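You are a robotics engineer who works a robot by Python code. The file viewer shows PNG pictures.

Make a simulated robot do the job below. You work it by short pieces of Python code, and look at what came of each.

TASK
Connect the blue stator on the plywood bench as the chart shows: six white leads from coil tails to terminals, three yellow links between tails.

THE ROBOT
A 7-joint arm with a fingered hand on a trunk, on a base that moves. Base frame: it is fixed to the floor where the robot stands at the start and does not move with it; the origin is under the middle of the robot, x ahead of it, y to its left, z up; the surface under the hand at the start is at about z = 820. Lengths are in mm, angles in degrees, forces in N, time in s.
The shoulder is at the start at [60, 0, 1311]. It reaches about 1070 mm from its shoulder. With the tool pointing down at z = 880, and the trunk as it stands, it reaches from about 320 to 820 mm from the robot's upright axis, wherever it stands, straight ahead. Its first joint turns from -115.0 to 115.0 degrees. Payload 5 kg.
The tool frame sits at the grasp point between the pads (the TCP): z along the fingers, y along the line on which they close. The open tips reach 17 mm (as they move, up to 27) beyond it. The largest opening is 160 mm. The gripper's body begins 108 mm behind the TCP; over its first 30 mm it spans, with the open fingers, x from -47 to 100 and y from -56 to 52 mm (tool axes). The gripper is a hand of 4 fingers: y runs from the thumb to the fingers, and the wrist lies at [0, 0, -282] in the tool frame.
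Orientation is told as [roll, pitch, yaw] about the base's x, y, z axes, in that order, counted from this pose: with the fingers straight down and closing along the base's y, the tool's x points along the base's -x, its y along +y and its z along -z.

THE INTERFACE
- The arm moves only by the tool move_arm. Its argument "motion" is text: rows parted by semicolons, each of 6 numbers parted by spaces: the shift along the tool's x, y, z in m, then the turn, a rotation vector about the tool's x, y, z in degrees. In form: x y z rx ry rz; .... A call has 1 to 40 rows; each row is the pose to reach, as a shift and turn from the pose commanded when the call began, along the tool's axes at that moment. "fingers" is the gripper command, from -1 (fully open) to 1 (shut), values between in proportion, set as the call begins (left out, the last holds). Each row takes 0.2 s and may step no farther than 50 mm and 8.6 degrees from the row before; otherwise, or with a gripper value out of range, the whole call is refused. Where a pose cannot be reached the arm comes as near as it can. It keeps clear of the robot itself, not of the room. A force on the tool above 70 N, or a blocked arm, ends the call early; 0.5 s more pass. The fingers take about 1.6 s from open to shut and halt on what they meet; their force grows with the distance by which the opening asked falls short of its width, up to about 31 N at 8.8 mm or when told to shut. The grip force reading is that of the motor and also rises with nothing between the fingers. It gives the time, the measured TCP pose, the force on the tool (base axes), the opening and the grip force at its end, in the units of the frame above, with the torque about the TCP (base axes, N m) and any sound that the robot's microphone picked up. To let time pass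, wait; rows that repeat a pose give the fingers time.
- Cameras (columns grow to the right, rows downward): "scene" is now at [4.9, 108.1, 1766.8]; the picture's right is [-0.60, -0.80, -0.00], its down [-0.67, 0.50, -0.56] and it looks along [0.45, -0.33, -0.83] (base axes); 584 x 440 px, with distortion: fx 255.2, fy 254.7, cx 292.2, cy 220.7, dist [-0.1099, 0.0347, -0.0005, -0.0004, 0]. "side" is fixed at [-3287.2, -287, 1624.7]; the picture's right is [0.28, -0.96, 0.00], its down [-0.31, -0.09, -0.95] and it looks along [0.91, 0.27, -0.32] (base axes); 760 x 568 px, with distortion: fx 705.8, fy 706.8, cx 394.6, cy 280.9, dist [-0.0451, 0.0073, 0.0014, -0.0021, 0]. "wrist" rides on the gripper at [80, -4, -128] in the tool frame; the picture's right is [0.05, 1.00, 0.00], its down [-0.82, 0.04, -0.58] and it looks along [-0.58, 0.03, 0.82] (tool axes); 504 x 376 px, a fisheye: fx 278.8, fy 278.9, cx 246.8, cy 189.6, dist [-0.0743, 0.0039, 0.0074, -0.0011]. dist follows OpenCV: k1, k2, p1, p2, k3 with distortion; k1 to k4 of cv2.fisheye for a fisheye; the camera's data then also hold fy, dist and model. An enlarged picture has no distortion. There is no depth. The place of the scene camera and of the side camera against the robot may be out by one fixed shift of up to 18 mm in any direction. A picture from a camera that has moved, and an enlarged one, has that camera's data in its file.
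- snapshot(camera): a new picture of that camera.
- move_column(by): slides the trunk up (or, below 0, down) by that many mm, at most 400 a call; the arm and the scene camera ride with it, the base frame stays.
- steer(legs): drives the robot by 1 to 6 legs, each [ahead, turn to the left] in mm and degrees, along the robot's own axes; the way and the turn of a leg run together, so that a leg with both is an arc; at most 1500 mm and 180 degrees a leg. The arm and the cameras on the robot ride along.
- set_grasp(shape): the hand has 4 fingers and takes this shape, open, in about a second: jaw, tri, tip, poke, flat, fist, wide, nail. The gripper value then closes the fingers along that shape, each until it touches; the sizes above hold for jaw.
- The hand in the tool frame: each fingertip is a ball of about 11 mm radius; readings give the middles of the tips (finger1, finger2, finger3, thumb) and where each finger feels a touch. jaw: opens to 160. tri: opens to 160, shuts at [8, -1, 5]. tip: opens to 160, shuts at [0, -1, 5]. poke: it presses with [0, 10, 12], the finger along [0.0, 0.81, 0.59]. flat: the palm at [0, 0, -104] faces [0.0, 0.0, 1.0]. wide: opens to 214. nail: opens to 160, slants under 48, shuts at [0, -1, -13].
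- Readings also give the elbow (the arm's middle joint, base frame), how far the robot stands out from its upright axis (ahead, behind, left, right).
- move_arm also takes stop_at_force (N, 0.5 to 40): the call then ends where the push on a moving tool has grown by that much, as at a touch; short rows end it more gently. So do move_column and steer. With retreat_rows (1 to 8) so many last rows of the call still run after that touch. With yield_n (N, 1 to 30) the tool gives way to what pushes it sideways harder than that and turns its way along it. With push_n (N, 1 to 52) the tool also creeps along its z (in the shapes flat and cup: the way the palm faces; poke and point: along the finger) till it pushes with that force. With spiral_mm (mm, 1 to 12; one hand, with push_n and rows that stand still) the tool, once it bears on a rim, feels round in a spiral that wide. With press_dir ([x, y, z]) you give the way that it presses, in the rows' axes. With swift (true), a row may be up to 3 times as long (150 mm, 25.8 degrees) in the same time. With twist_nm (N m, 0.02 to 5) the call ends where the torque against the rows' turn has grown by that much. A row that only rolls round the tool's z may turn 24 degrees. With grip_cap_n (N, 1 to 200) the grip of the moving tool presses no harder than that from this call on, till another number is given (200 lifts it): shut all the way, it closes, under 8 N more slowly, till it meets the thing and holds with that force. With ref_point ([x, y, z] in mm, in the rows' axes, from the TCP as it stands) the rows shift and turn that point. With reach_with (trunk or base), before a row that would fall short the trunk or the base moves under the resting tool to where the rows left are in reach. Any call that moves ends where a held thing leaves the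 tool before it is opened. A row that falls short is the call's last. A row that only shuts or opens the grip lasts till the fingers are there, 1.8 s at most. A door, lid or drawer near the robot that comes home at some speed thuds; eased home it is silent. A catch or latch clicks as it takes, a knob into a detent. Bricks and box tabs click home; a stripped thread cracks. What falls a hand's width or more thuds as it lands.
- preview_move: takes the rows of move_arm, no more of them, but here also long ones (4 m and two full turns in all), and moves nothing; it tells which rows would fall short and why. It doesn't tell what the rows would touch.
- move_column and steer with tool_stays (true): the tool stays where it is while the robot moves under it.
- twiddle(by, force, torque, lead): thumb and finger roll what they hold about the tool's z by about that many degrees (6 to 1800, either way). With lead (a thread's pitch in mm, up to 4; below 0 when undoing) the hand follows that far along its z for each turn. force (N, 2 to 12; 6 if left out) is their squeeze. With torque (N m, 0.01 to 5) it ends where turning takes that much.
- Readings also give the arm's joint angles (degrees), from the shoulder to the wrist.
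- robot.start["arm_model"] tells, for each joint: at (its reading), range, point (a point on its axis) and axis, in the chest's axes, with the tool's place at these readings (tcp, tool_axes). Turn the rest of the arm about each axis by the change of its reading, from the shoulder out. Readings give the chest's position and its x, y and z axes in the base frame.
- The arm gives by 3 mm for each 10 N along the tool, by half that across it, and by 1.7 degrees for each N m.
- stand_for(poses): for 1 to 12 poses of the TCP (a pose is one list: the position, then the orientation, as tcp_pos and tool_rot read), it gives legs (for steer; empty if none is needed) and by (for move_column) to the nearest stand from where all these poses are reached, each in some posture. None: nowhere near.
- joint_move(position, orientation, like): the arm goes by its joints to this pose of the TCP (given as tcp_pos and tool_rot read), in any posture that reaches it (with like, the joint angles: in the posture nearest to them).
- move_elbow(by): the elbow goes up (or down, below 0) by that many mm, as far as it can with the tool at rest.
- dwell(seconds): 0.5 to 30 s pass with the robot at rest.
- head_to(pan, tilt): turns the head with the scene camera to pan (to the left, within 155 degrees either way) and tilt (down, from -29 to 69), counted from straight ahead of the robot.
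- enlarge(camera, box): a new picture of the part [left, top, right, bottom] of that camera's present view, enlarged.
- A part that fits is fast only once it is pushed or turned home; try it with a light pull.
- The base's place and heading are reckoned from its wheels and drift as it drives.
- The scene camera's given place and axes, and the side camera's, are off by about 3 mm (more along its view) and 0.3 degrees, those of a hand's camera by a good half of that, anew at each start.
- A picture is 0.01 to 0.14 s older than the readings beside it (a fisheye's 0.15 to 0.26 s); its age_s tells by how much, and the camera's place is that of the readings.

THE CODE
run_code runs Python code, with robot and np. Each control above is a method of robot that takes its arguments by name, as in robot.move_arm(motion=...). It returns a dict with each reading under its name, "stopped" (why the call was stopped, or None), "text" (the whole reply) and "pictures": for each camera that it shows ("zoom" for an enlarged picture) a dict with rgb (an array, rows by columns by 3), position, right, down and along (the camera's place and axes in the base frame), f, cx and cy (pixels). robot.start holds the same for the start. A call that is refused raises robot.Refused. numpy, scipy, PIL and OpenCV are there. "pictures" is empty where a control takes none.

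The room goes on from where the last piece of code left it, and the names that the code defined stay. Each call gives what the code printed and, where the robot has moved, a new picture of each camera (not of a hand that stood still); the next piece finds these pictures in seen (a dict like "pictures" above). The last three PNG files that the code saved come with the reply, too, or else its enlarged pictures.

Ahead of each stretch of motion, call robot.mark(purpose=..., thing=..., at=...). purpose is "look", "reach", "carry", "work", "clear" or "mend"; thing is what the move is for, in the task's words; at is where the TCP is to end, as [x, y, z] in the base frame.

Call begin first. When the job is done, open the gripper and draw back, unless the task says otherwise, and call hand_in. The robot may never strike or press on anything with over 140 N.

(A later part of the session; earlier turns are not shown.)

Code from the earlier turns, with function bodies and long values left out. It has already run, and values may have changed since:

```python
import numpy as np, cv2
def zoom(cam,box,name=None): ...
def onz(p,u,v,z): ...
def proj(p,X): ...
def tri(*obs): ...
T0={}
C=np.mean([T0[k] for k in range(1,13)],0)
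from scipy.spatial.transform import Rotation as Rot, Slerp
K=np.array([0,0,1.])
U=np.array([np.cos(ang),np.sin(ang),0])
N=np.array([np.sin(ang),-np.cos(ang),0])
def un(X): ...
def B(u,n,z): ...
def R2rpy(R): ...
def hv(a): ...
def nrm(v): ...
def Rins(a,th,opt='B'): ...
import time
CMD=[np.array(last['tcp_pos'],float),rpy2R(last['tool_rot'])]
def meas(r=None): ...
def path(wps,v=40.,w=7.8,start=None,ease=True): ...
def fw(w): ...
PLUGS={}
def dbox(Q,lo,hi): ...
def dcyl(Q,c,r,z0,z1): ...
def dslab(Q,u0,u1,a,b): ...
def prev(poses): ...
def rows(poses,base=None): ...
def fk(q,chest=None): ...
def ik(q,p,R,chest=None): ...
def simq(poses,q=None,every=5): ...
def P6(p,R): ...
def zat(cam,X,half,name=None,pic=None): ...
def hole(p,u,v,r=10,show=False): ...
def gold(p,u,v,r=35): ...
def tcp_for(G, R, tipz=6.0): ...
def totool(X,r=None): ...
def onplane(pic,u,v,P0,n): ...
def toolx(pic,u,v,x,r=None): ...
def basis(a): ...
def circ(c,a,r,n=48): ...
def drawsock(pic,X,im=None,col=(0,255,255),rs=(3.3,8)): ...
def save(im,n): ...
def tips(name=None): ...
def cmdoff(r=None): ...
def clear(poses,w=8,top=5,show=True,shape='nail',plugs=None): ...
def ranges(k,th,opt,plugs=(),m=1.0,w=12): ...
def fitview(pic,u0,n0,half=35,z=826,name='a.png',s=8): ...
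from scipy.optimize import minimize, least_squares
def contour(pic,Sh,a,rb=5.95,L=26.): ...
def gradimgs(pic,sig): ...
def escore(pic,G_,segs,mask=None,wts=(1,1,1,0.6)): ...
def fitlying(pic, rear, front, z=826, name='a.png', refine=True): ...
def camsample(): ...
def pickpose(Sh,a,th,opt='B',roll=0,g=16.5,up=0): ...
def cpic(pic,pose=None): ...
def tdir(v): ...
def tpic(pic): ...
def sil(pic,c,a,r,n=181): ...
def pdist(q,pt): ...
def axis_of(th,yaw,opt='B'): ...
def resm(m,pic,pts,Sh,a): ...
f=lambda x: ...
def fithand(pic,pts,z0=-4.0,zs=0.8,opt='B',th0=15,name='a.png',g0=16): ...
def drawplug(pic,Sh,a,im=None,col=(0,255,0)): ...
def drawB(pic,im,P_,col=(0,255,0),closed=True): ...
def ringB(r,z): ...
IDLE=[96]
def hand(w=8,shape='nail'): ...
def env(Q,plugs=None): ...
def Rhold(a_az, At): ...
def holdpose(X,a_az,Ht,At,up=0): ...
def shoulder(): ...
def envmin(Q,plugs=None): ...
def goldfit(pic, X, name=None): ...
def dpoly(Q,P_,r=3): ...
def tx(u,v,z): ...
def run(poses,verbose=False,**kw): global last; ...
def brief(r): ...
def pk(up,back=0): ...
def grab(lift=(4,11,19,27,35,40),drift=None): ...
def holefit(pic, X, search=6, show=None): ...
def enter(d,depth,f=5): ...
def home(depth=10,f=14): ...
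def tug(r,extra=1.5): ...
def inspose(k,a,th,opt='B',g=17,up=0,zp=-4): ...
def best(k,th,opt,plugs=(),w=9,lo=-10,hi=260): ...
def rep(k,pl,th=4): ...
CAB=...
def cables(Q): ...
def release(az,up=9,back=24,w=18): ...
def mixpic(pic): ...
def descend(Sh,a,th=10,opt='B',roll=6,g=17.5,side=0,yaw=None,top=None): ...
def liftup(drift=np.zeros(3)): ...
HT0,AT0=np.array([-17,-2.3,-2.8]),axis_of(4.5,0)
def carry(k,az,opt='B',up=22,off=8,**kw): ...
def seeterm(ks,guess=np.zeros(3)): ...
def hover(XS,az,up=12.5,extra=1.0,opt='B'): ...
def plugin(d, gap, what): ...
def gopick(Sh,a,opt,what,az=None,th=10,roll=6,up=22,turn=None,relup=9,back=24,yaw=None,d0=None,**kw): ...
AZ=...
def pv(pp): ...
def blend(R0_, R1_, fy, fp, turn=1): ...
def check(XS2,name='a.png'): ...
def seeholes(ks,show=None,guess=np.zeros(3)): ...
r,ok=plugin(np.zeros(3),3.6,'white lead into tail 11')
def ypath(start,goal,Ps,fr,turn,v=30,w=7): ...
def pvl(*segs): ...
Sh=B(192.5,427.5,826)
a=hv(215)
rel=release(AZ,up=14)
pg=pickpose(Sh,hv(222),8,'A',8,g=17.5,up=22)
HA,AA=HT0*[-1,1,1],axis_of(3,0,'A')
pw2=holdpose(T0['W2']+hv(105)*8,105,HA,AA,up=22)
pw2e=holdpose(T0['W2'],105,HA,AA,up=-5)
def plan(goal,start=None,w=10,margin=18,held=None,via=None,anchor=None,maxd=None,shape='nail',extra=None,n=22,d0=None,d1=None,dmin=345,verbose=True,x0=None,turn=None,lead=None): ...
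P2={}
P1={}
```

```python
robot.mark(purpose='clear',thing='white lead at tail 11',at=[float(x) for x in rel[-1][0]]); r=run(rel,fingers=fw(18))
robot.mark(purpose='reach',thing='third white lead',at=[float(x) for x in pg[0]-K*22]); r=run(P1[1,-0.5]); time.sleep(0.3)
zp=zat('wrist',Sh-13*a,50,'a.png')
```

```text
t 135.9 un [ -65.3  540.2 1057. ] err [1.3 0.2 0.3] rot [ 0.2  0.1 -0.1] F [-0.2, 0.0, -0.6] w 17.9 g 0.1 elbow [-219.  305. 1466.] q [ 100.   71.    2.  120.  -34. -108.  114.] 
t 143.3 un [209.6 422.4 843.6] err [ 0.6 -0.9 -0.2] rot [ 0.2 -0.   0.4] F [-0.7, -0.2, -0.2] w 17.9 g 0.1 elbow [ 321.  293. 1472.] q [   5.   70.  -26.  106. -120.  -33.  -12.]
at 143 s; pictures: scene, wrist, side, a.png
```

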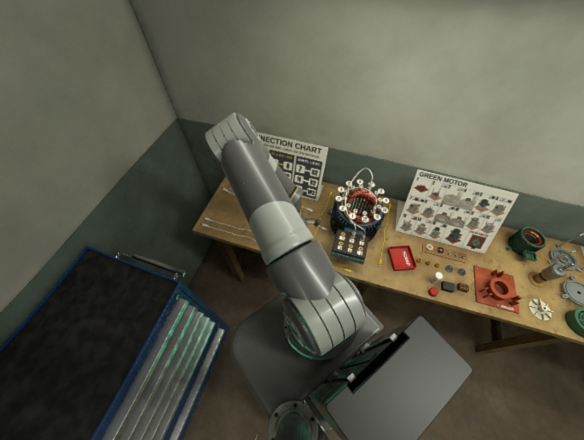

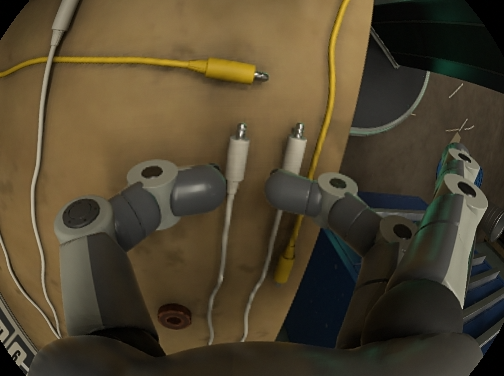

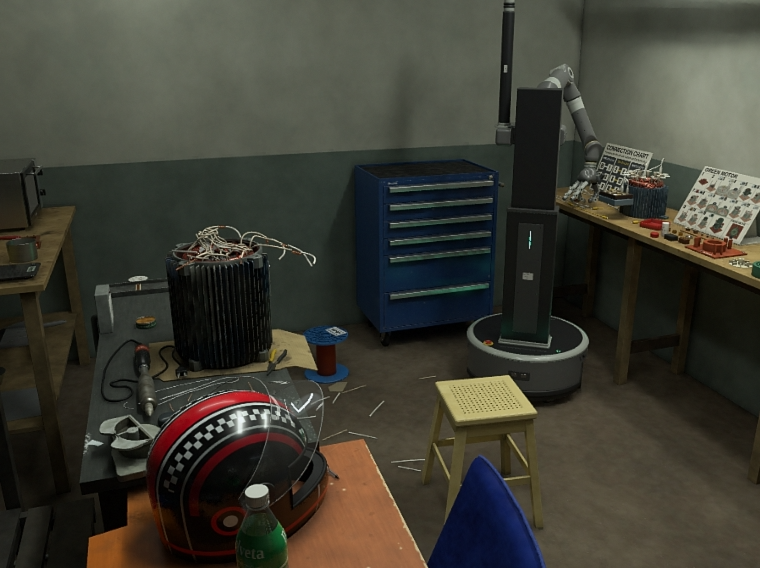

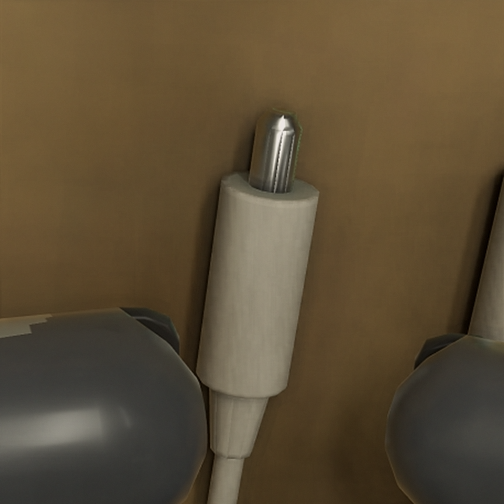

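```python
Sh,a=fitlying(mixpic(zp),(242,380),(270,186),name='b.png')
r=descend(Sh,a,th=8,opt='A',roll=8,g=18,yaw=221)
zz=tips('a.png')
```

```text
shoulder [194.7 428.1 826. ] dir 215.9
t 145.8 un [212.5 423.4 821.8] err [ 0.7 -2.4 -0. ] rot [ 0.2  0.1 -0.2] F [-0.6, 0.2, 1.6] w 18.3 g 0.0 elbow [ 325.  297. 1453.] q [   6.   73.  -25.  103. -119.  -32.  -11.] STOP stopped in row 10: the force on the tool changed by as much as was ask
    ['touch: [-, -, -, [-6.5, -23.0, -2.4]]']
above plan 0.0
at 146 s; pictures: scene, wrist, side, b.png, a.png
```

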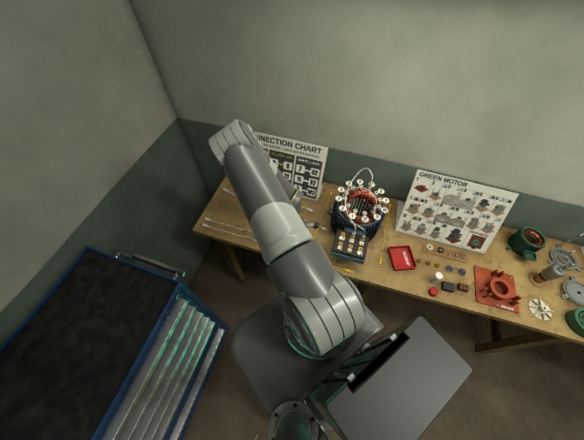

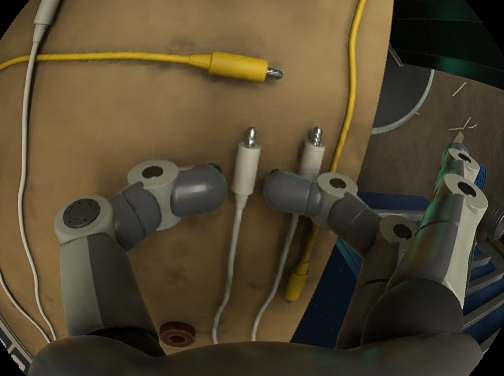

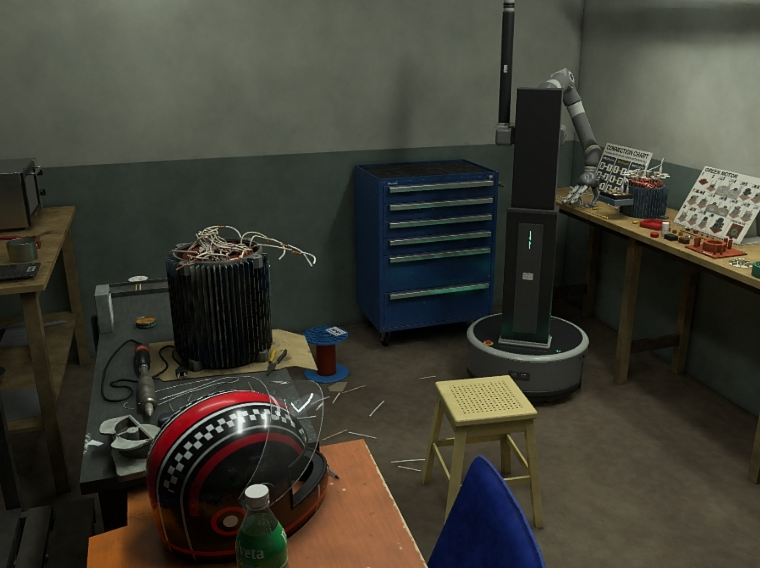

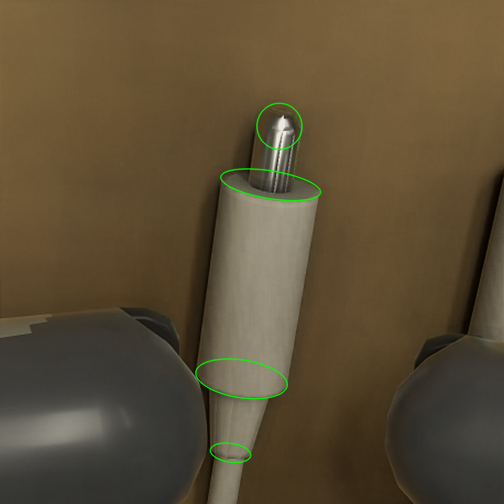

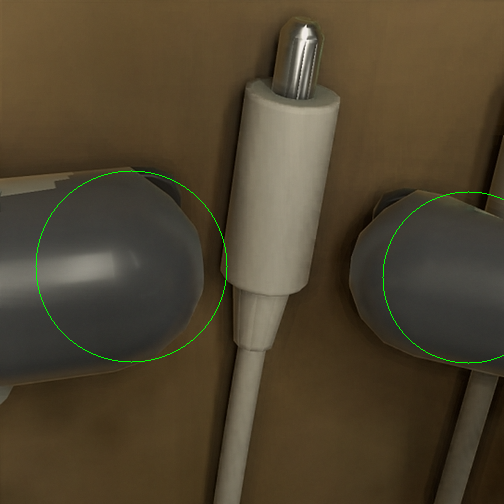

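```python
r=grab()
if r['width']>2.0:
    robot.mark(purpose='carry',thing='third white lead to terminal W2',at=[float(x) for x in T0['W2']+K*17])
    r=liftup(N*4-U*2); AZ=105; HT0=np.array([-17.5,-2.3,-3.3])
    pp,ok=carry('W2',AZ,opt='A',extra=cables,turn=-1,lead=0.5)
    if ok and r['width']>2:
        r=run(pp,fingers=1,grip_cap_n=20); time.sleep(0.8)
zp=zoom('wrist',[210,120,284,194],'a.png'); zh=zat('scene',T0['W2'],45,'b.png'); zs=zat('side',T0['W2'],35,'c.png')
```

```text
t 147.9 un [212.6 423.6 821.5] err [ 0.8 -2.2  0.7] rot [ 0.2  0.1 -0.2] F [0.4, -0.6, 3.6] w 4.8 g 8.0 elbow [ 326.  299. 1449.] q [   6.   73.  -25.  103. -119.  -32.  -11.] 
    ['mean force: [0.02, -0.14, 3.27]', 'touch: [-, [3.2, 3.8, -5.0], -, [3.4, -6.5, -4.6]]']
   tips [[29.9, 98.4, 2.9], [0.0, 11.7, -11.3], [-29.9, 100.8, 1.8], [-0.2, -16.1, -14.6]]
t 149.4 un [211.3 429.9 858.1] err [ 1.5  0.1 -0.7] rot [ 0.2  0.1 -0.2] F [0.3, -0.2, -0.4] w 3.8 g 7.5 elbow [ 323.  286. 1480.] q [   5.   69.  -28.  106. -120.  -35.  -10.] 
    ['touch: [-, [1.4, 3.7, -2.6], -, [1.2, -7.0, -3.1]]']
cost 50.5 mid [[191.0, 450.0, 890.0], [156.0, 495.0, 926.0], [90.0, 492.0, 969.0]]
25 rows
clear: plugU2-th 19@24, board-th 19@16, stator-th 20@13, labels-th 35@16
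every row is in reach
t 154.8 un [ 39.9 473.1 978.1] err [ 1.8 -0.1  0.1] rot [-0.1 -0.2  0.4] F [0.4, -0.7, -0.3] w 0.0 g 19.8 elbow [ 256.  362. 1340.] q [  22.   89.   -3.  126.  102. -132.  -12.] 
    ['touch: [-, [-0.4, 4.6, -1.5], -, [1.2, -7.3, -0.8]]']
at 155 s; pictures: scene, wrist, side, a.png, b.png, c.png
```

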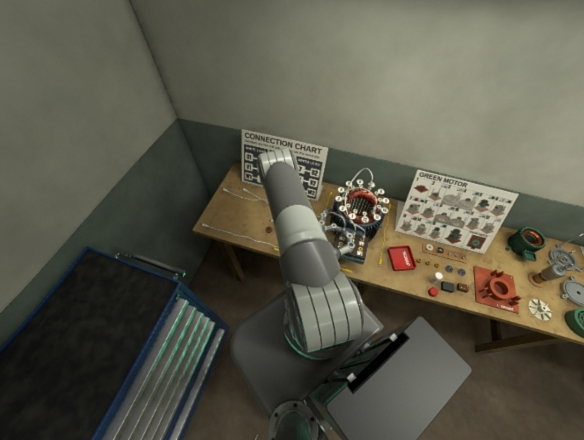

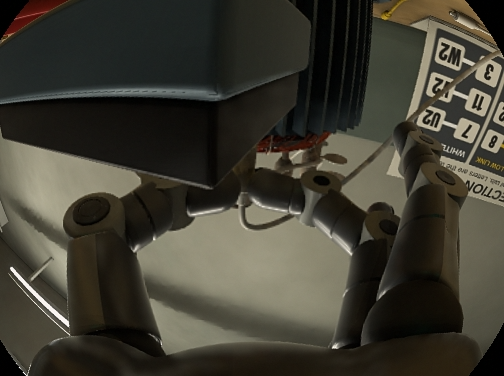

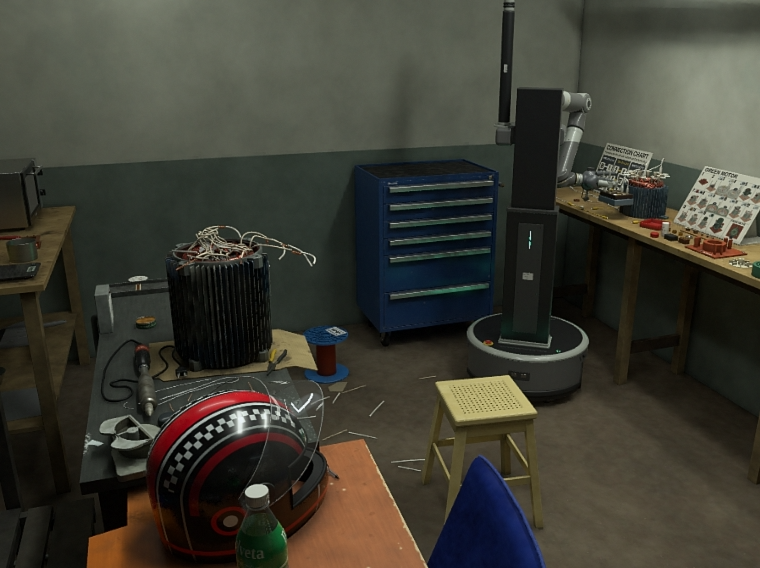

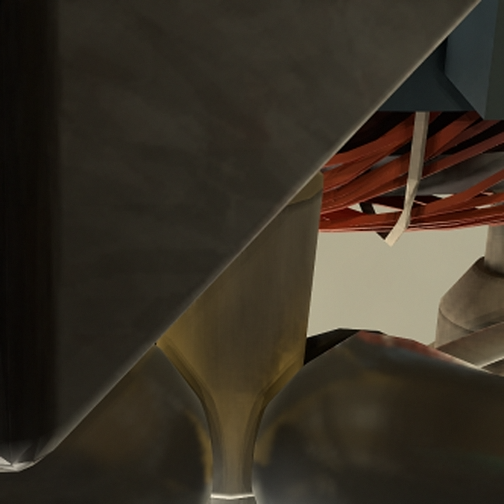

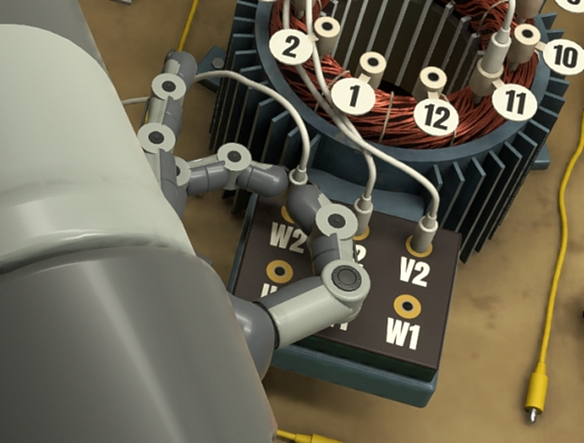

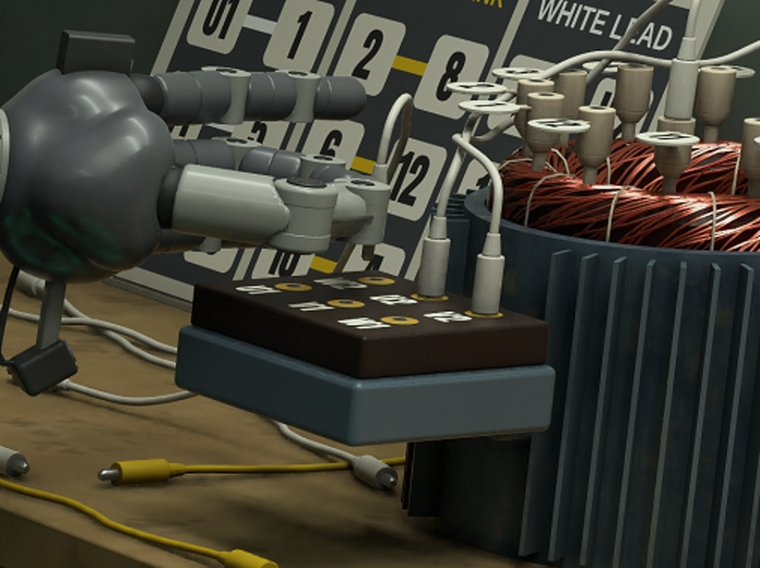

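```python
zh=zat('scene',T0['W2']+B(-15,-8,20),20,'a.png'); zs=zat('side',T0['W2']+B(-15,0,20),17,'b.png')
print(zh['f'],zs['f'])
for k in ('U1','V1','W1','W2','U2','V2'): print(k,proj(zh,T0[k])[0],proj(zs,T0[k])[0])
```

```text
3659.3 10621.6
U1 [209.  355.3] [240.2 353.5]
V1 [352.7 394.6] [315.3 376.9]
W1 [498.4 434.4] [392.  400.9]
W2 [241.6 221. ] [357.8 344.5]
U2 [382.2 258.5] [433.8 367.8]
V2 [524.6 296.5] [511.4 391.5]
at 155 s; pictures: a.png, b.png
```

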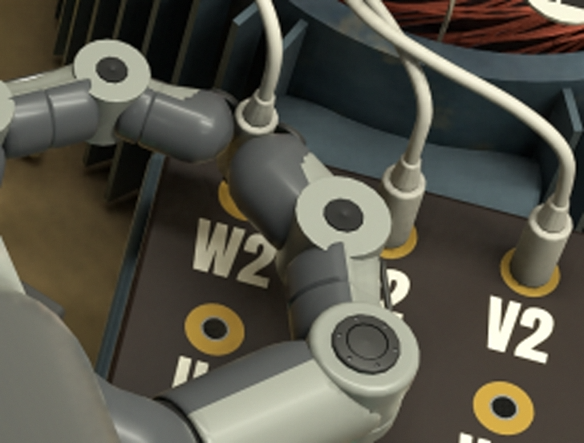

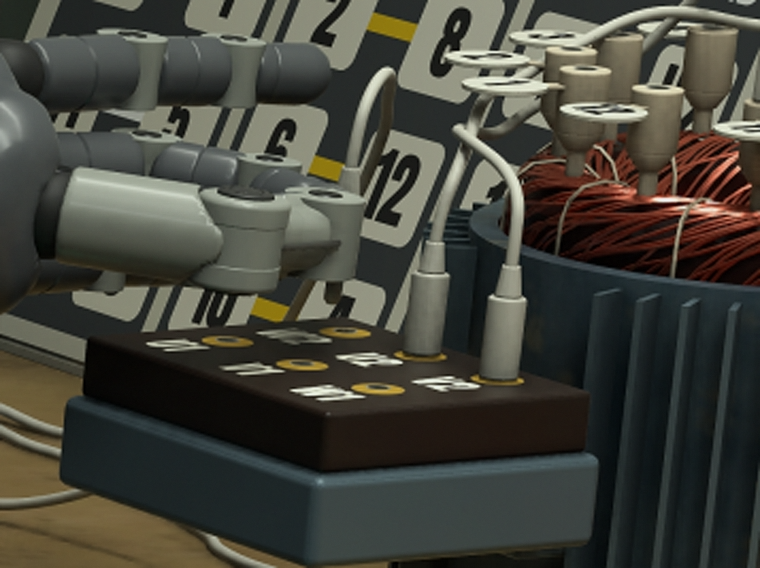

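```python
def shifted(pic,obs):
    d=np.array([np.array(q)-proj(pic,X)[0] for X,q in obs]); print('shift',d.mean(0),'spread',d.std(0)); p=dict(pic); p['cx']+=d.mean(0)[0]; p['cy']+=d.mean(0)[1]; return p
zh2=shifted(zh,[(T0['U1'],gold(zh,214,329)),(T0['W1'],gold(zh,503,408))])
zs2=shifted(zs,[(T0['U1'],(227,342)),(T0['V1'],(302,365)),(T0['W1'],(378,389)),(T0['W2'],(344,332.5))])
for k,a_,b_ in (('U2',(410,164),(434,243)),('V2',(558,207),(511,266))):
    X,e=tri((zh2,*a_),(zs2,*b_)); print(k,un(X-T0[k]),e)
X,e=tri((zh2,264,96),(zs2,352,169)); print('cone top',un(X-T0['W2']),e)
def fitext(obs,x0,prior=None):
    # obs: (picture, distance along the plug from the shoulder, pixel); x = shoulder, two tilts (u,n)
    def model(x): return x[:3],nrm(-K+U*x[3]+N*x[4])
    def res(x):
        Sh_,a_=model(x); out=[]
        for pic,s_,q in obs: out+=list((proj(pic,Sh_+a_*s_)[0]-q)/1.2)
        out.append(np.degrees(a_@CMD[1][:,1])/0.7)
        return out
    s=least_squares(res,np.r_[x0,0,0]); Sh_,a_=model(s.x); print('res',s.fun.round(1)); return Sh_,a_
Sw,Aw=fitext([(zh2,-36.6,(264,96)),(zh2,-25.8,(256,115.5)),(zs2,-36.6,(352,169)),(zs2,9.5,(333,303))],T0['W2']+K*22)
print('pin centre - W2',un(Sw+7*Aw-T0['W2']),'axis',un(Aw*57.3))
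Ht,At=(Sw-CMD[0])@CMD[1],Aw@CMD[1]; print(Ht,'tilt',np.degrees(np.arctan2(At[2],At[0])),'z at x=0',Ht[2]-Ht[0]*At[2]/At[0])
save(drawplug(zh2,Sw,Aw),'a.png'); save(drawplug(zs2,Sw,Aw),'b.png')
```

```text
shift [  4.8 -26.5] spread [0.2 0.2]
shift [-13.6 -11.8] spread [0.3 0.2]
U2 [ 0.7  0.7 36.4] [0.47, 0.47]
V2 [ 0.1 -0.3 36.4] [0.67, 0.67]
cone top [ 3.6 -1.2 53. ] [0.29, 0.29]
res [ 0.3 -1.3  0.7  0.  -1.6 -2.1 -0.2  3.1  1.1]
pin centre - W2 [ 4.6 -2.  10.3] axis [  1.1  -0.6 -57.3]
[21.8  1.2  1.7] tilt 3.5437393800733807 z at x=0 0.36714357390644614
at 155 s; pictures: a.png, b.png
```

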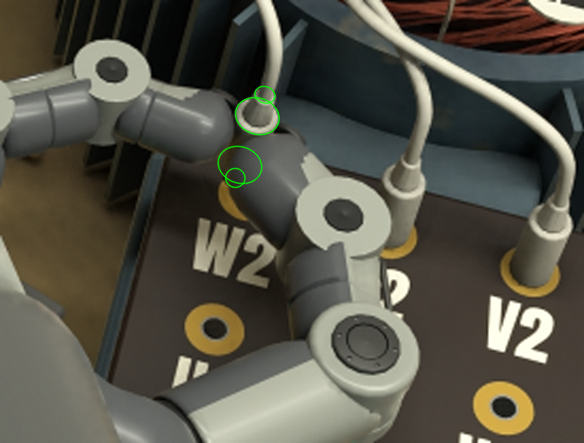

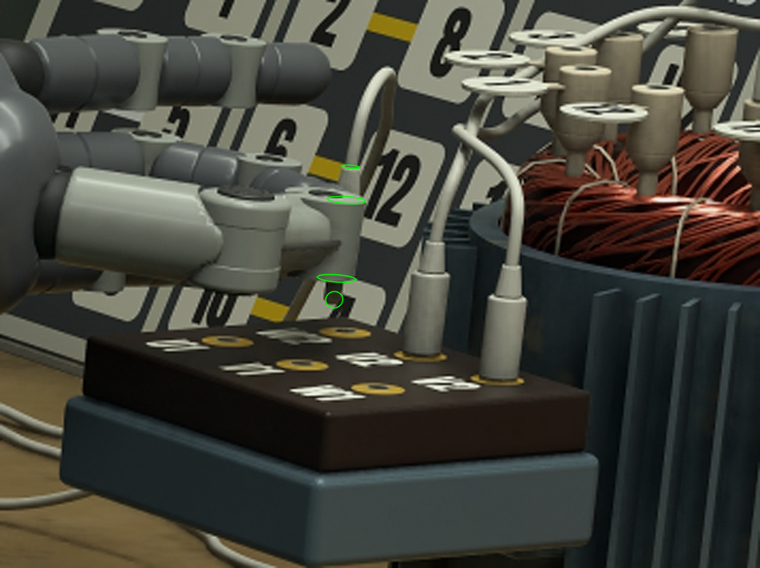

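```python
d=T0['W2']+K*4.8-(Sw+7*Aw); print(un(d))
p0,Rc=CMD[0].copy(),CMD[1]
clear([(p0+d-K*12,Rc)],5,top=4)
r=run([(p0+d*[f_,f_,g_],Rc) for f_,g_ in ((0.35,0.15),(0.8,0.45),(1,0.8),(1,1))]); time.sleep(0.5)
zh=zat('scene',T0['W2']+B(-15,-8,20),20); zs=zat('side',T0['W2']+B(-15,0,20),17)
zh2=shifted(zh,[(T0['U1'],gold(zh,214,329)),(T0['W1'],gold(zh,503,408))])
zs2=shifted(zs,[(T0['U1'],(227,342)),(T0['V1'],(302,365)),(T0['W1'],(378,389)),(T0['W2'],(344,332.5))])
def two(pa,pb,Sw,Aw,name,half=110):
    ims=[]
    for p_ in (pa,pb):
        q=proj(p_,Sw-10*Aw)[0]; x0=int(np.clip(q[0]-half,0,p_['rgb'].shape[1]-2*half)); y0=int(np.clip(q[1]-half,0,p_['rgb'].shape[0]-2*half))
        c=dict(p_); s_=2.5; c['rgb']=cv2.resize(p_['rgb'][y0:y0+2*half,x0:x0+2*half],None,fx=s_,fy=s_,interpolation=cv2.INTER_CUBIC)
        c['f']=p_['f']*s_; c['cx']=(p_['cx']-x0+0.5)*s_-0.5; c['cy']=(p_['cy']-y0+0.5)*s_-0.5; ims.append(c)
    save(np.hstack([drawplug(c,Sw,Aw) for c in ims]),name); return ims
Sw2=Sw+d; ims=two(zh2,zs2,Sw2,Aw,'a.png'); save(np.hstack([c['rgb'] for c in ims]),'b.png')
```

```text
[-4.6  2.  -5.5]
clear: board-th 10@0, plugU2-th 13@0, stator-f2 30@0, plugV2-th 38@0
t 155.8 un [ 33.7 474.5 972.2] err [ 0.2 -0.7 -0.3] rot [ 0.2 -0.1  0.3] F [0.1, -0.1, 0.2] w 0.0 g 20.6 elbow [ 248.  368. 1341.] q [  23.   90.   -4.  125.  101. -132.  -11.] 
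    ['touch: [-, [0.0, 4.7, -0.5], -, [1.2, -7.6, -0.9]]']
shift [  5.3 -26.5] spread [0.1 0.2]
shift [-13.6 -11.8] spread [0.3 0.2]
at 156 s; pictures: scene, wrist, side, a.png, b.png
```

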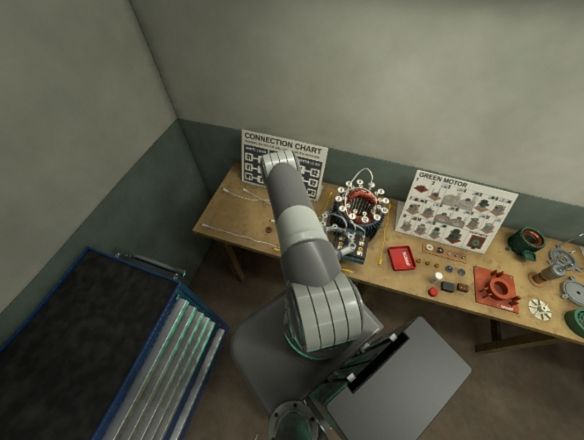

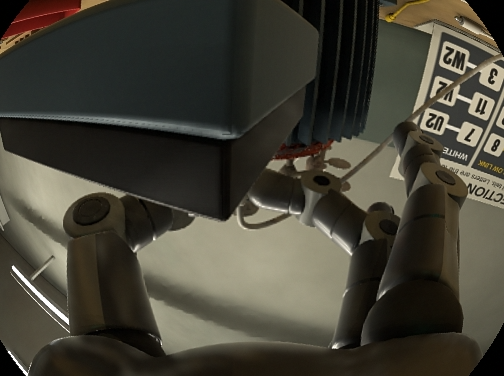

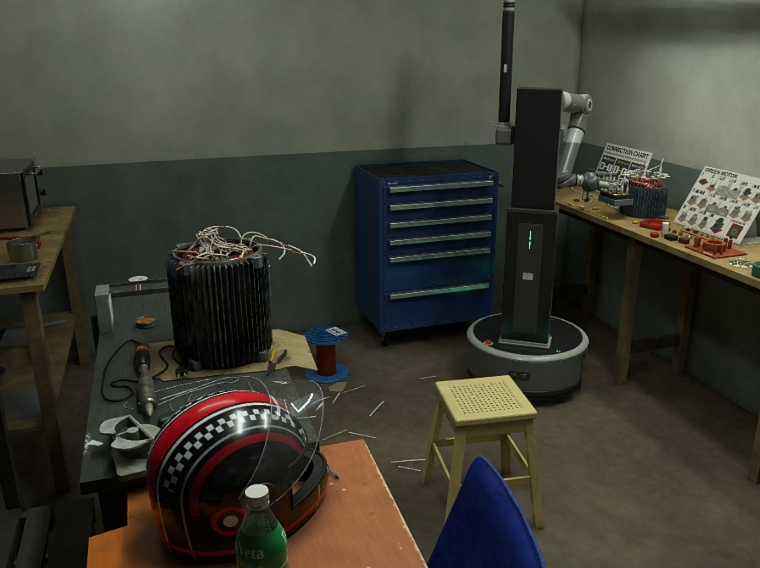

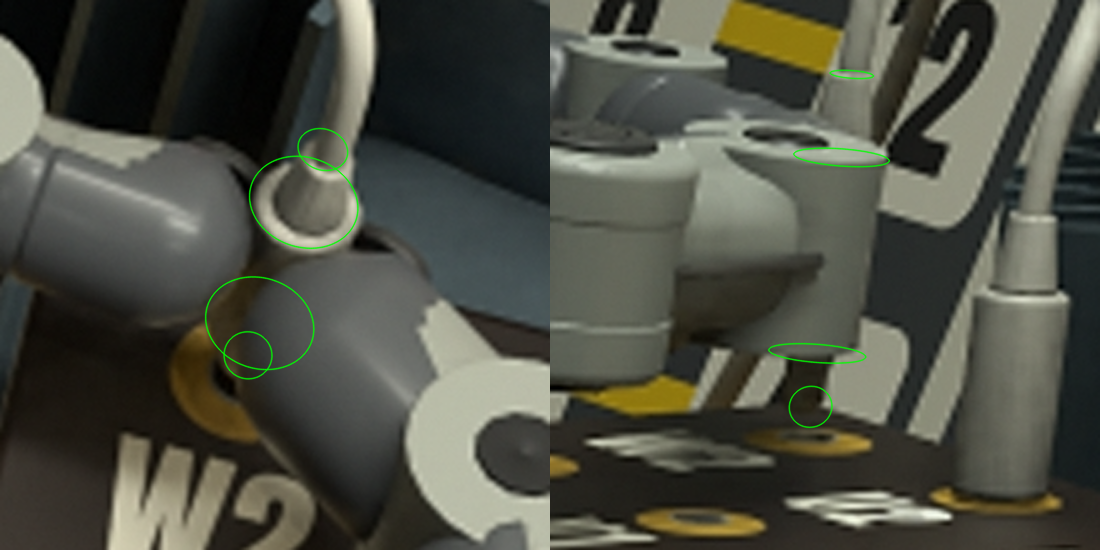

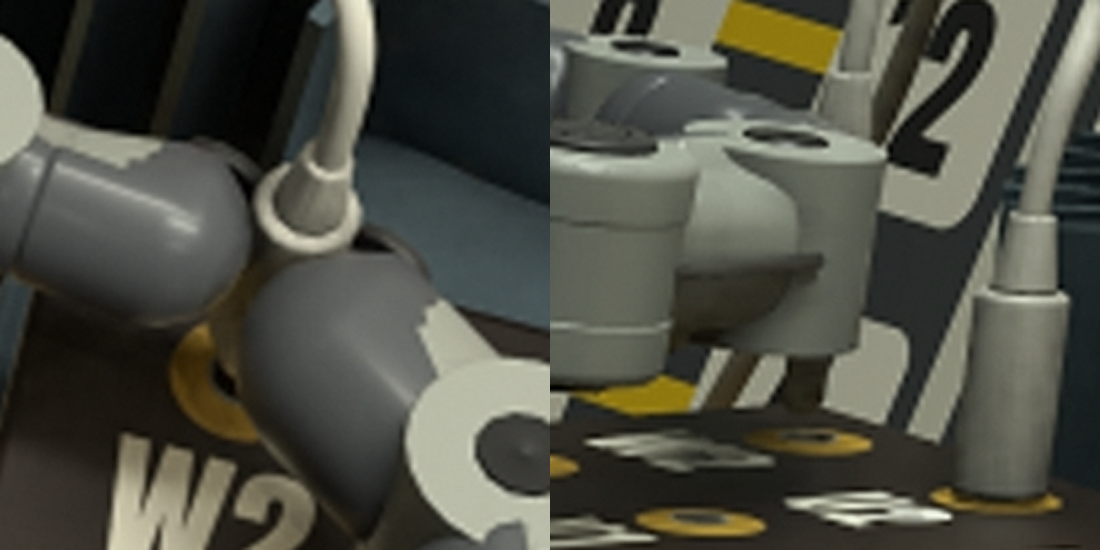

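```python
r,ok=plugin(B(0.4,0.9,0),5.3,'white lead into terminal W2'); print(ok)
zh=zat('scene',T0['W2']+B(-15,-8,20),20,'a.png'); zs=zat('side',T0['W2']+B(-15,0,20),17,'b.png'); zl=zat('side',B(280,430,826),35,'c.png')
```

```text
t 158.1 un [ 34.1 477.  965.4] err [ 0.2  0.9 -0. ] rot [ 0.2 -0.1  0.2] F [-0.5, 0.0, -0.9] w 0.1 g 20.2 elbow [ 250.  368. 1336.] q [  23.   91.   -4.  124.  101. -132.  -12.] STOP stopped in row 9: the force on the tool changed by as much as was aske
    ['touch: [-, [0.6, 4.0, -1.3], -, [4.0, -6.4, -0.4]]']
went [ 0.4  0.9 -7.1]
pin in by about 4.5
t 160.0 un [ 35.  477.  959.9] err [1.1 0.9 3.9] rot [0.1 0.  0.2] F [-2.5, -0.5, 8.3] w 0.1 g 20.1 elbow [ 249.  362. 1324.] q [  23.   92.   -4.  123.  101. -132.  -12.] 
    ['touch: [-, [1.2, 4.6, -0.6], -, [3.8, -7.6, -0.8]]', 'heard: snap']
went [ 0.   0.  -9.4]
t 160.9 un [ 35.  477.  960.4] err [ 1.   1.  -0.1] rot [ 0.3 -0.1  0.2] F [-1.7, 0.8, -8.5] w 0.1 g 19.8 elbow [ 252.  365. 1326.] q [  23.   92.   -4.  123.  101. -131.  -12.] 
    ['mean force: [-1.28, 0.28, -7.88]', 'touch: [-, [0.6, 3.8, -0.5], -, [3.6, -6.7, -1.5]]']
True
at 161 s; pictures: scene, wrist, side, a.png, b.png, c.png
```

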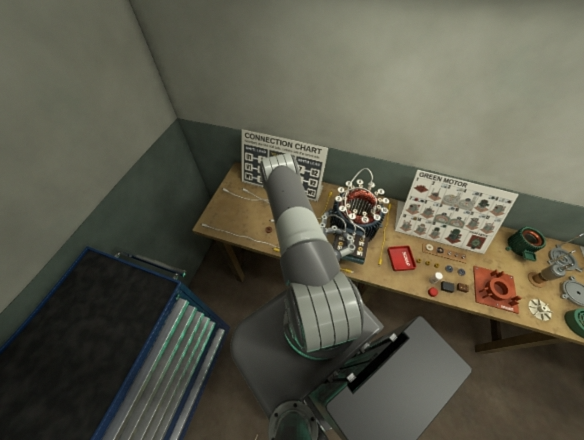

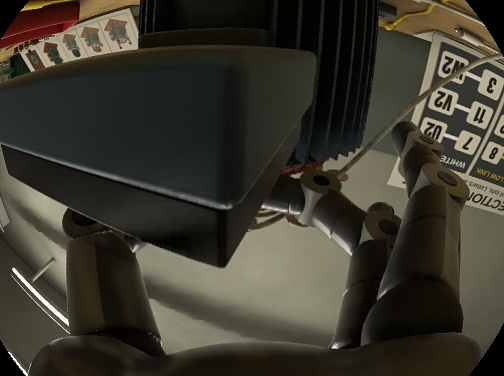

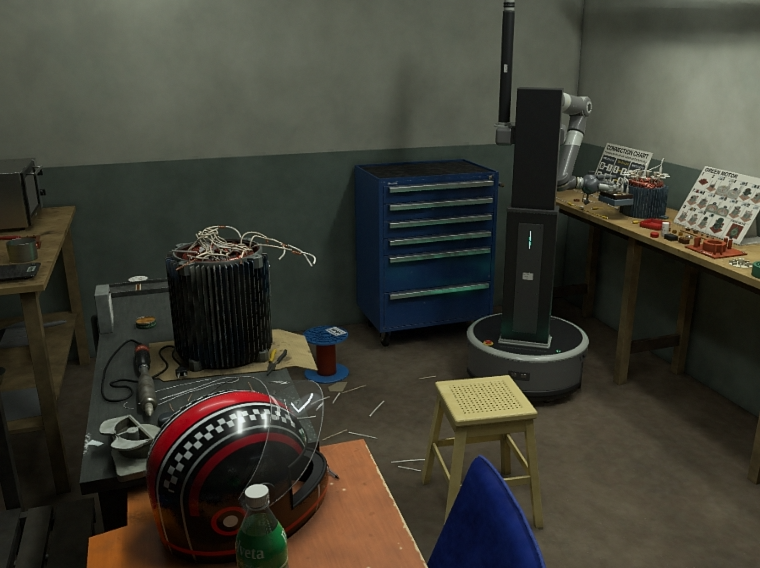

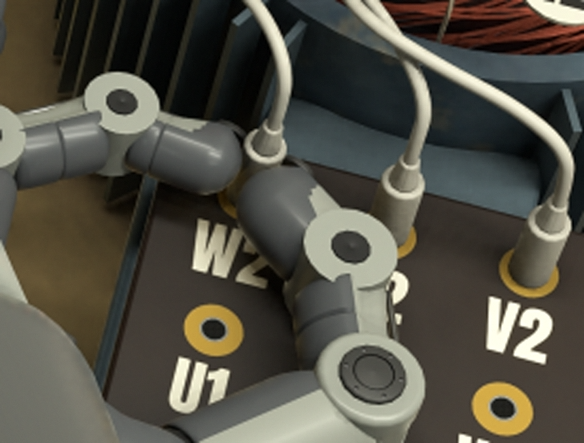

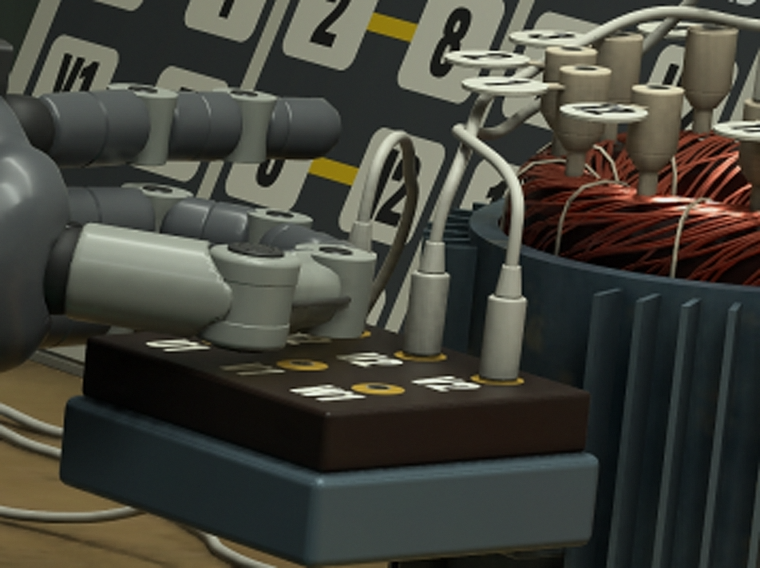

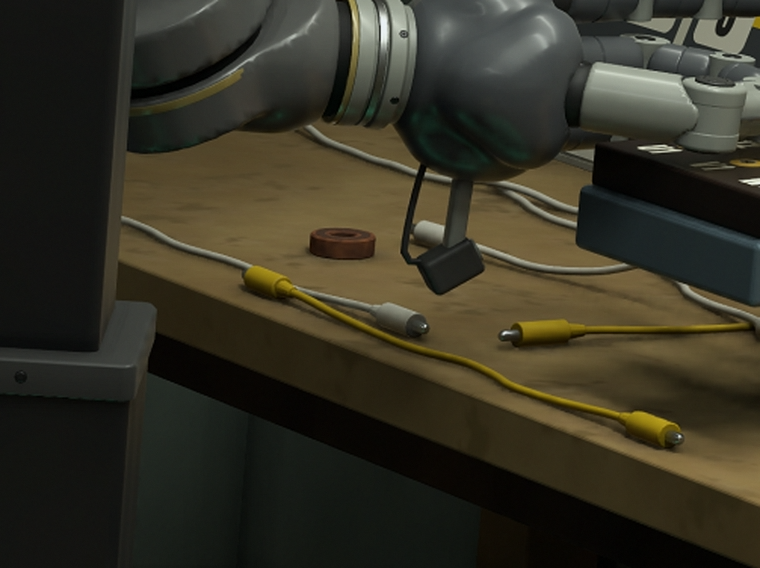

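```python
PLUGS['W2']=1
zl2=dict(zl); sh_=np.array([-13.6,-11.8])*zl['f']/zs['f']; zl2['cx']+=sh_[0]; zl2['cy']+=sh_[1]
print('ring',un(onz(zl2,343,235,830)),'plug',un(onz(zl2,423,234,826)),'cable',un(onz(zl2,480,248,823)),un(onz(zl2,560,270,822)),'#1',un(onz(zl2,412,323,826)))
zh=zat('scene',B(380,500,826),40,'a.png')
```

```text
ring [358.5 462.1 830. ] plug [363.9 512.3 826. ] cable [337.9 528.8 823. ] [284.9 539.9 822. ] #1 [190.1 393.5 826. ]
at 161 s; pictures: a.png
```

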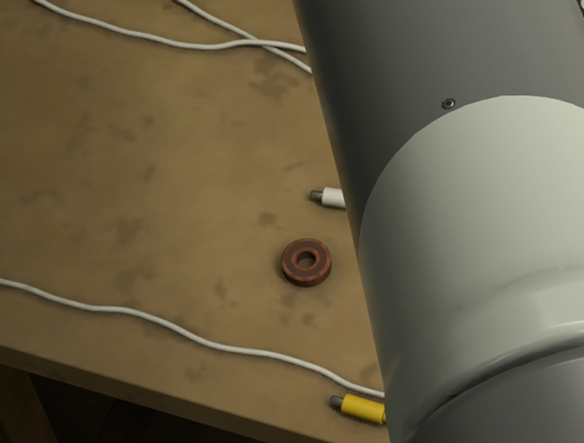

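```python
Sh=onz(zh,324,197,826)+B(-1,-9,0); a=hv(42); print(un(Sh))
CAB['cur']=[(35,476,975),(42,486,1003),(70,505,1005),(110,520,940),(170,535,865),(260,540,825),(330,522,826)]
zp=gopick(Sh,a,'B','other plug of the W2 lead',az=AZ,th=8,turn=1,up=26)
zh=zat('scene',C,45,'c.png')
```

```text
[370.8 514.5 826. ]
cost 40.9 mid [[95.0, 457.0, 961.0], [204.0, 479.0, 932.0], [309.0, 504.0, 893.0]]
20 rows
clear: plugW2-th 20@4, board-f2 21@0, table-th 27@19, plugU2-th 35@0
every row is in reach
t 162.6 un [ 43.4 454.5 969.9] err [1.3 1.  0.4] rot [ 0.3 -0.2  0.4] F [-0.5, 0.6, 0.0] w 18.0 g 0.0 elbow [ 271.  352. 1329.] q [  20.   92.   -2.  126.  106. -132.   -9.] 
t 167.2 un [354.2 512.8 849.1] err [ 0.4 -1.7  1.4] rot [0.  0.4 0.1] F [-0.3, -0.1, 0.0] w 18.3 g 0.0 elbow [  85.  418. 1415.] q [  53.   79.   37.   84.  -62.   43. -140.]
at 167 s; pictures: scene, wrist, side, a.png, c.png
```

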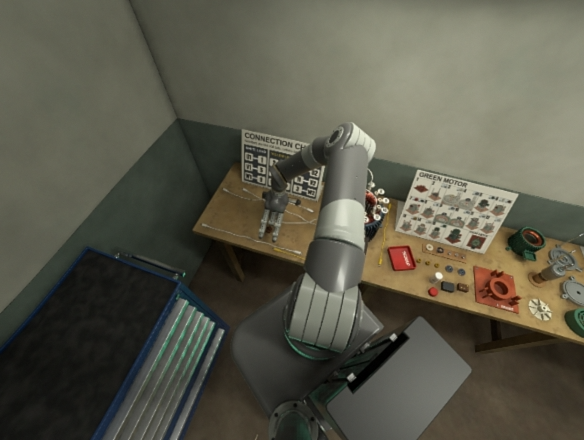

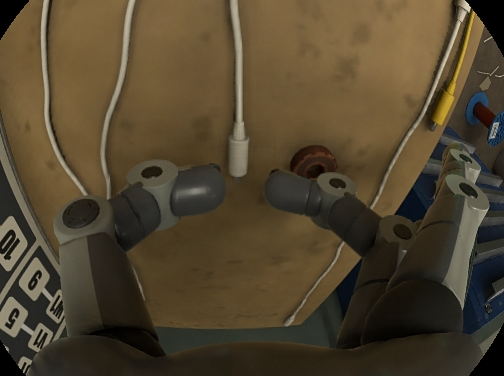

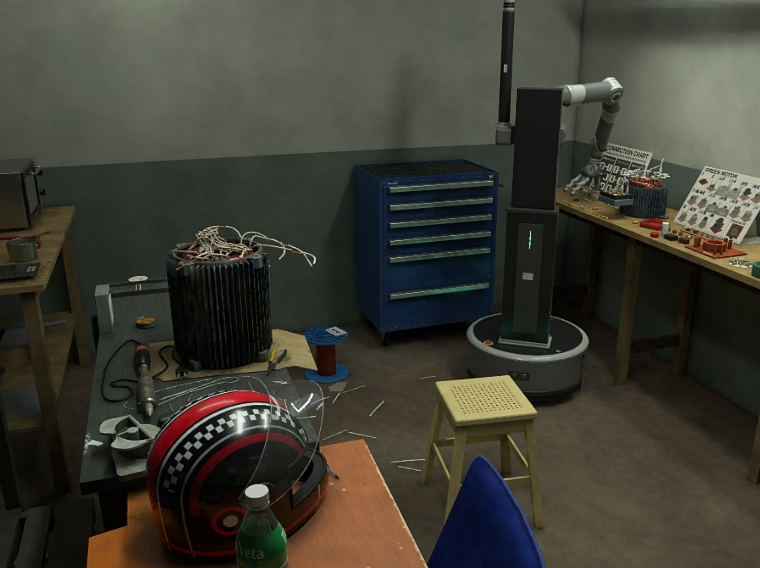

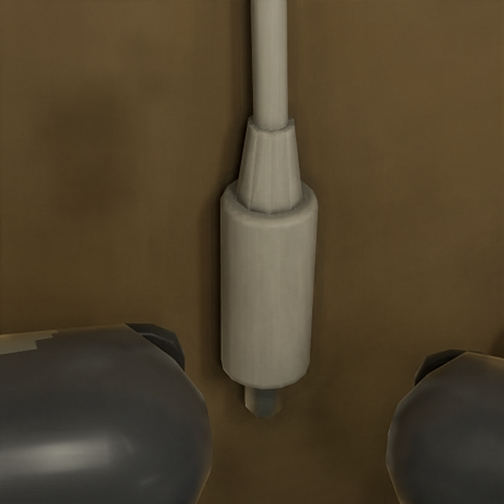

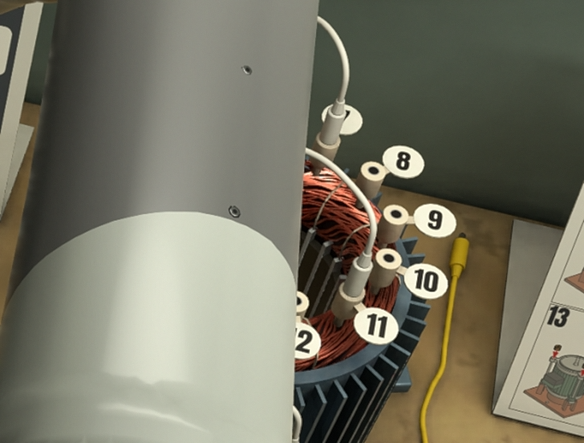

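```python
Sh,a=fitlying(mixpic(zp),(270,203),(266,363),name='b.png')
r=descend(Sh,a,th=8)
if abs(CMD[0][2]-821)<2.5:
    r=grab()
    if r['width']>2.0:
        robot.mark(purpose='carry',thing='other plug of the W2 lead to tail 3',at=[float(x) for x in T0[3]+K*17])
        r=liftup(-U*8); del CAB['cur']; AZ=32
        pp,ok=carry(3,AZ,up=30,off=38,d0=K-U*0.5,d1=-hv(AZ)-K*0.3,extra=cables,via=[(0.6,B(200,560,1060),0.15)])
        if ok and r['width']>2:
            r=run(pp,fingers=1,grip_cap_n=20); time.sleep(0.8)
            zp=zoom('wrist',[210,146,284,220],'a.png'); zw=zoom('wrist',[150,110,350,310],'b.png'); zs=zat('side',T0[3],35,'c.png')
```

```text
shoulder [372.1 514.9 826. ] dir 42.5
t 170.3 un [355.7 515.7 821.3] err [ 0.6  0.6 -0. ] rot [ 0.   0.4 -0.1] F [-0.4, 1.3, 1.3] w 18.3 g 0.0 elbow [  88.  420. 1390.] q [  53.   84.   37.   80.  -64.   43. -141.] STOP stopped in row 12: the force on the tool changed by as much as was ask
    ['touch: [-, -, -, [7.5, -23.0, -2.4]]']
above plan -0.4
t 172.6 un [355.4 515.3 821.2] err [0.3 0.1 0.7] rot [0.2 0.7 0. ] F [-0.7, 0.6, 3.9] w 4.1 g 7.9 elbow [  89.  422. 1389.] q [  52.   84.   37.   80.  -64.   44. -142.] 
    ['mean force: [0.07, 0.17, 3.94]', 'touch: [[30.3, 101.5, 8.6], [-2.0, 3.8, -6.3], -, [-1.7, -7.2, -7.3]]']
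   tips [[30.0, 103.1, 0.7], [0.7, 10.9, -11.7], [-29.7, 106.5, -1.2], [0.3, -16.1, -13.5]]
t 174.1 un [347.  515.7 856.8] err [-0.1  0.5 -1.7] rot [ 0.   0.2 -0.1] F [-0.8, -0.1, 0.0] w 4.2 g 7.9 elbow [  77.  422. 1425.] q [  54.   79.   38.   85.  -63.   44. -141.] 
    ['touch: [-, [-1.1, 3.8, -7.0], -, [-0.6, -6.7, -7.1]]']
cost 22.8 mid [[288.0, 527.0, 958.0], [224.0, 551.0, 1038.0], [158.0, 579.0, 1077.0]]
17 rows
clear: labels-idle 38@16, table-idle 42@0, tails-th 50@16, coil-th 73@16
every row is in reach
t 178.0 un [  98.4  591.8 1071.6] err [ 0.2  0.1 -0.4] rot [ 0.2  0.  -0.1] F [-0.3, -0.8, -0.2] w 2.6 g 19.2 elbow [ 276.  352. 1373.] q [  18.   85.  -13.   58.  -93.  125. -170.] 
    ['touch: [-, [-0.9, 4.5, -5.4], -, [-1.1, -6.8, -5.3]]']
at 178 s; pictures: scene, wrist, side, a.png, b.png, c.png
```

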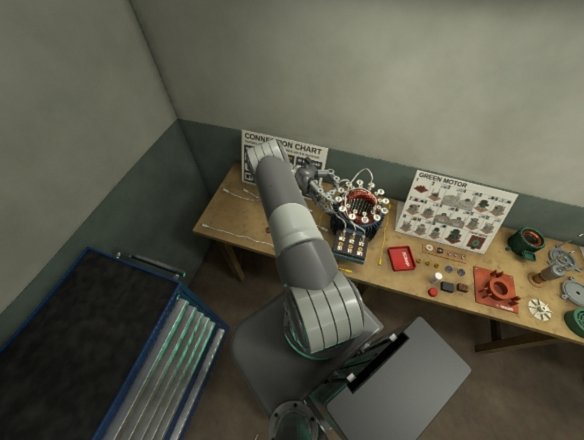

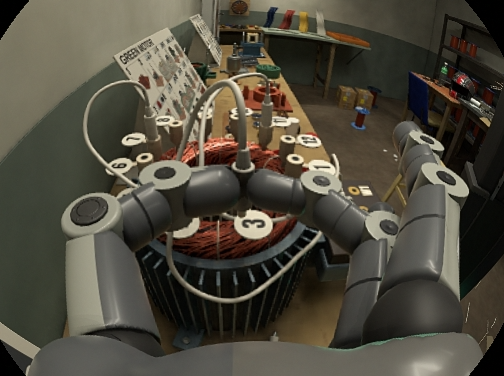

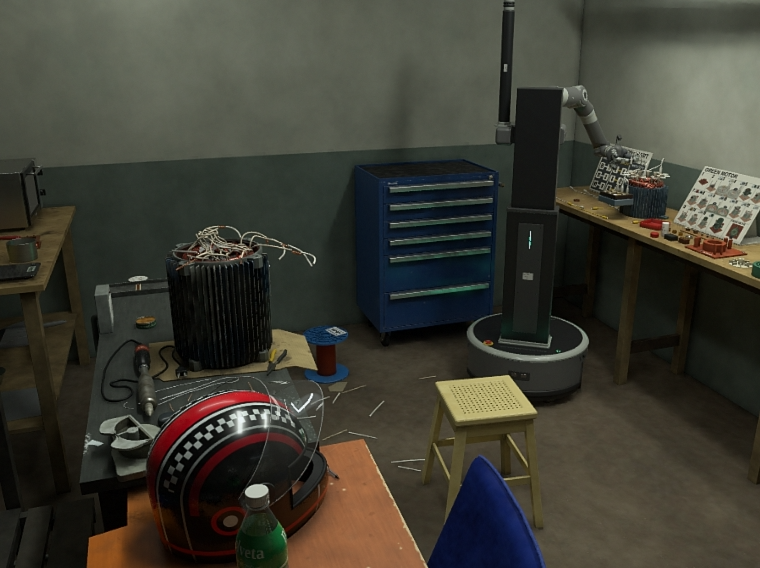

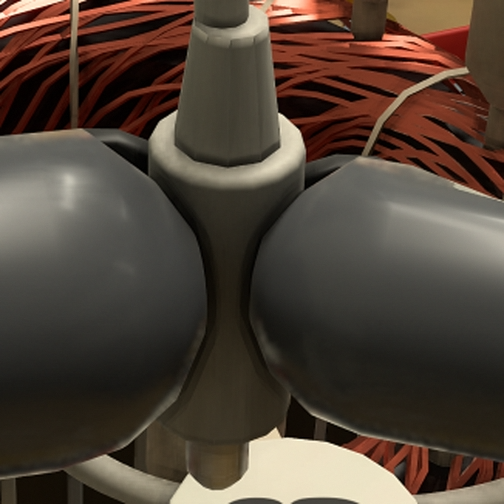

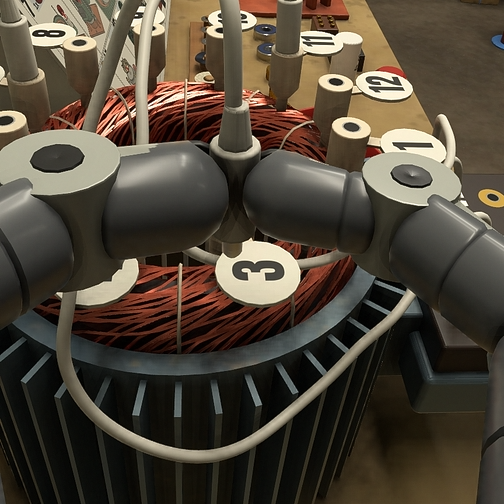

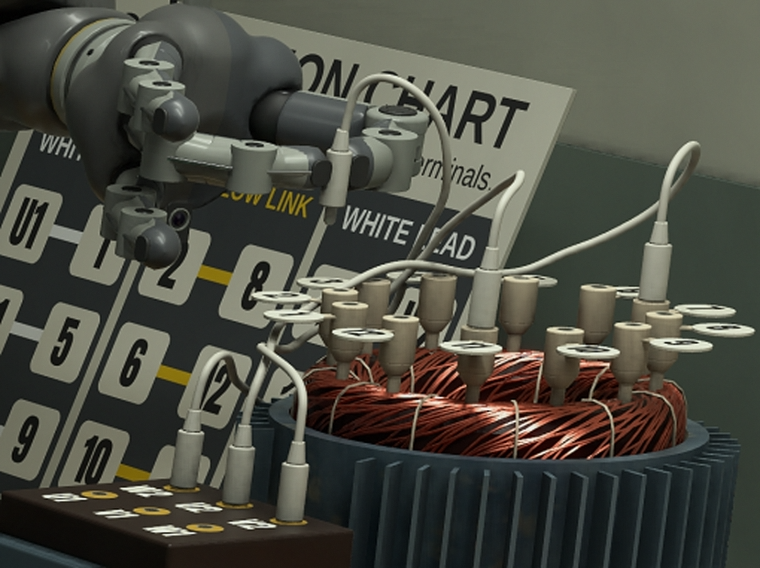

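```python
zh=zat('scene',T0[3]+B(-10,0,10),22,'a.png'); zs=zat('side',T0[3]+K*10,16,'b.png')
for k in (1,2,3,4,5,12): print(k,proj(zh,T0[k])[0],proj(zs,T0[k])[0])
```

```text
1 [393.8 410. ] [352.6 362.4]
2 [299.3 336.6] [338.1 342.8]
3 [259.6 242.9] [384.8 328. ]
4 [282.5 155. ] [479.5 321.6]
5 [358.9  94.9] [597.8 325.3]
12 [517.8 441. ] [426.2 381.6]
at 178 s; pictures: a.png, b.png
```

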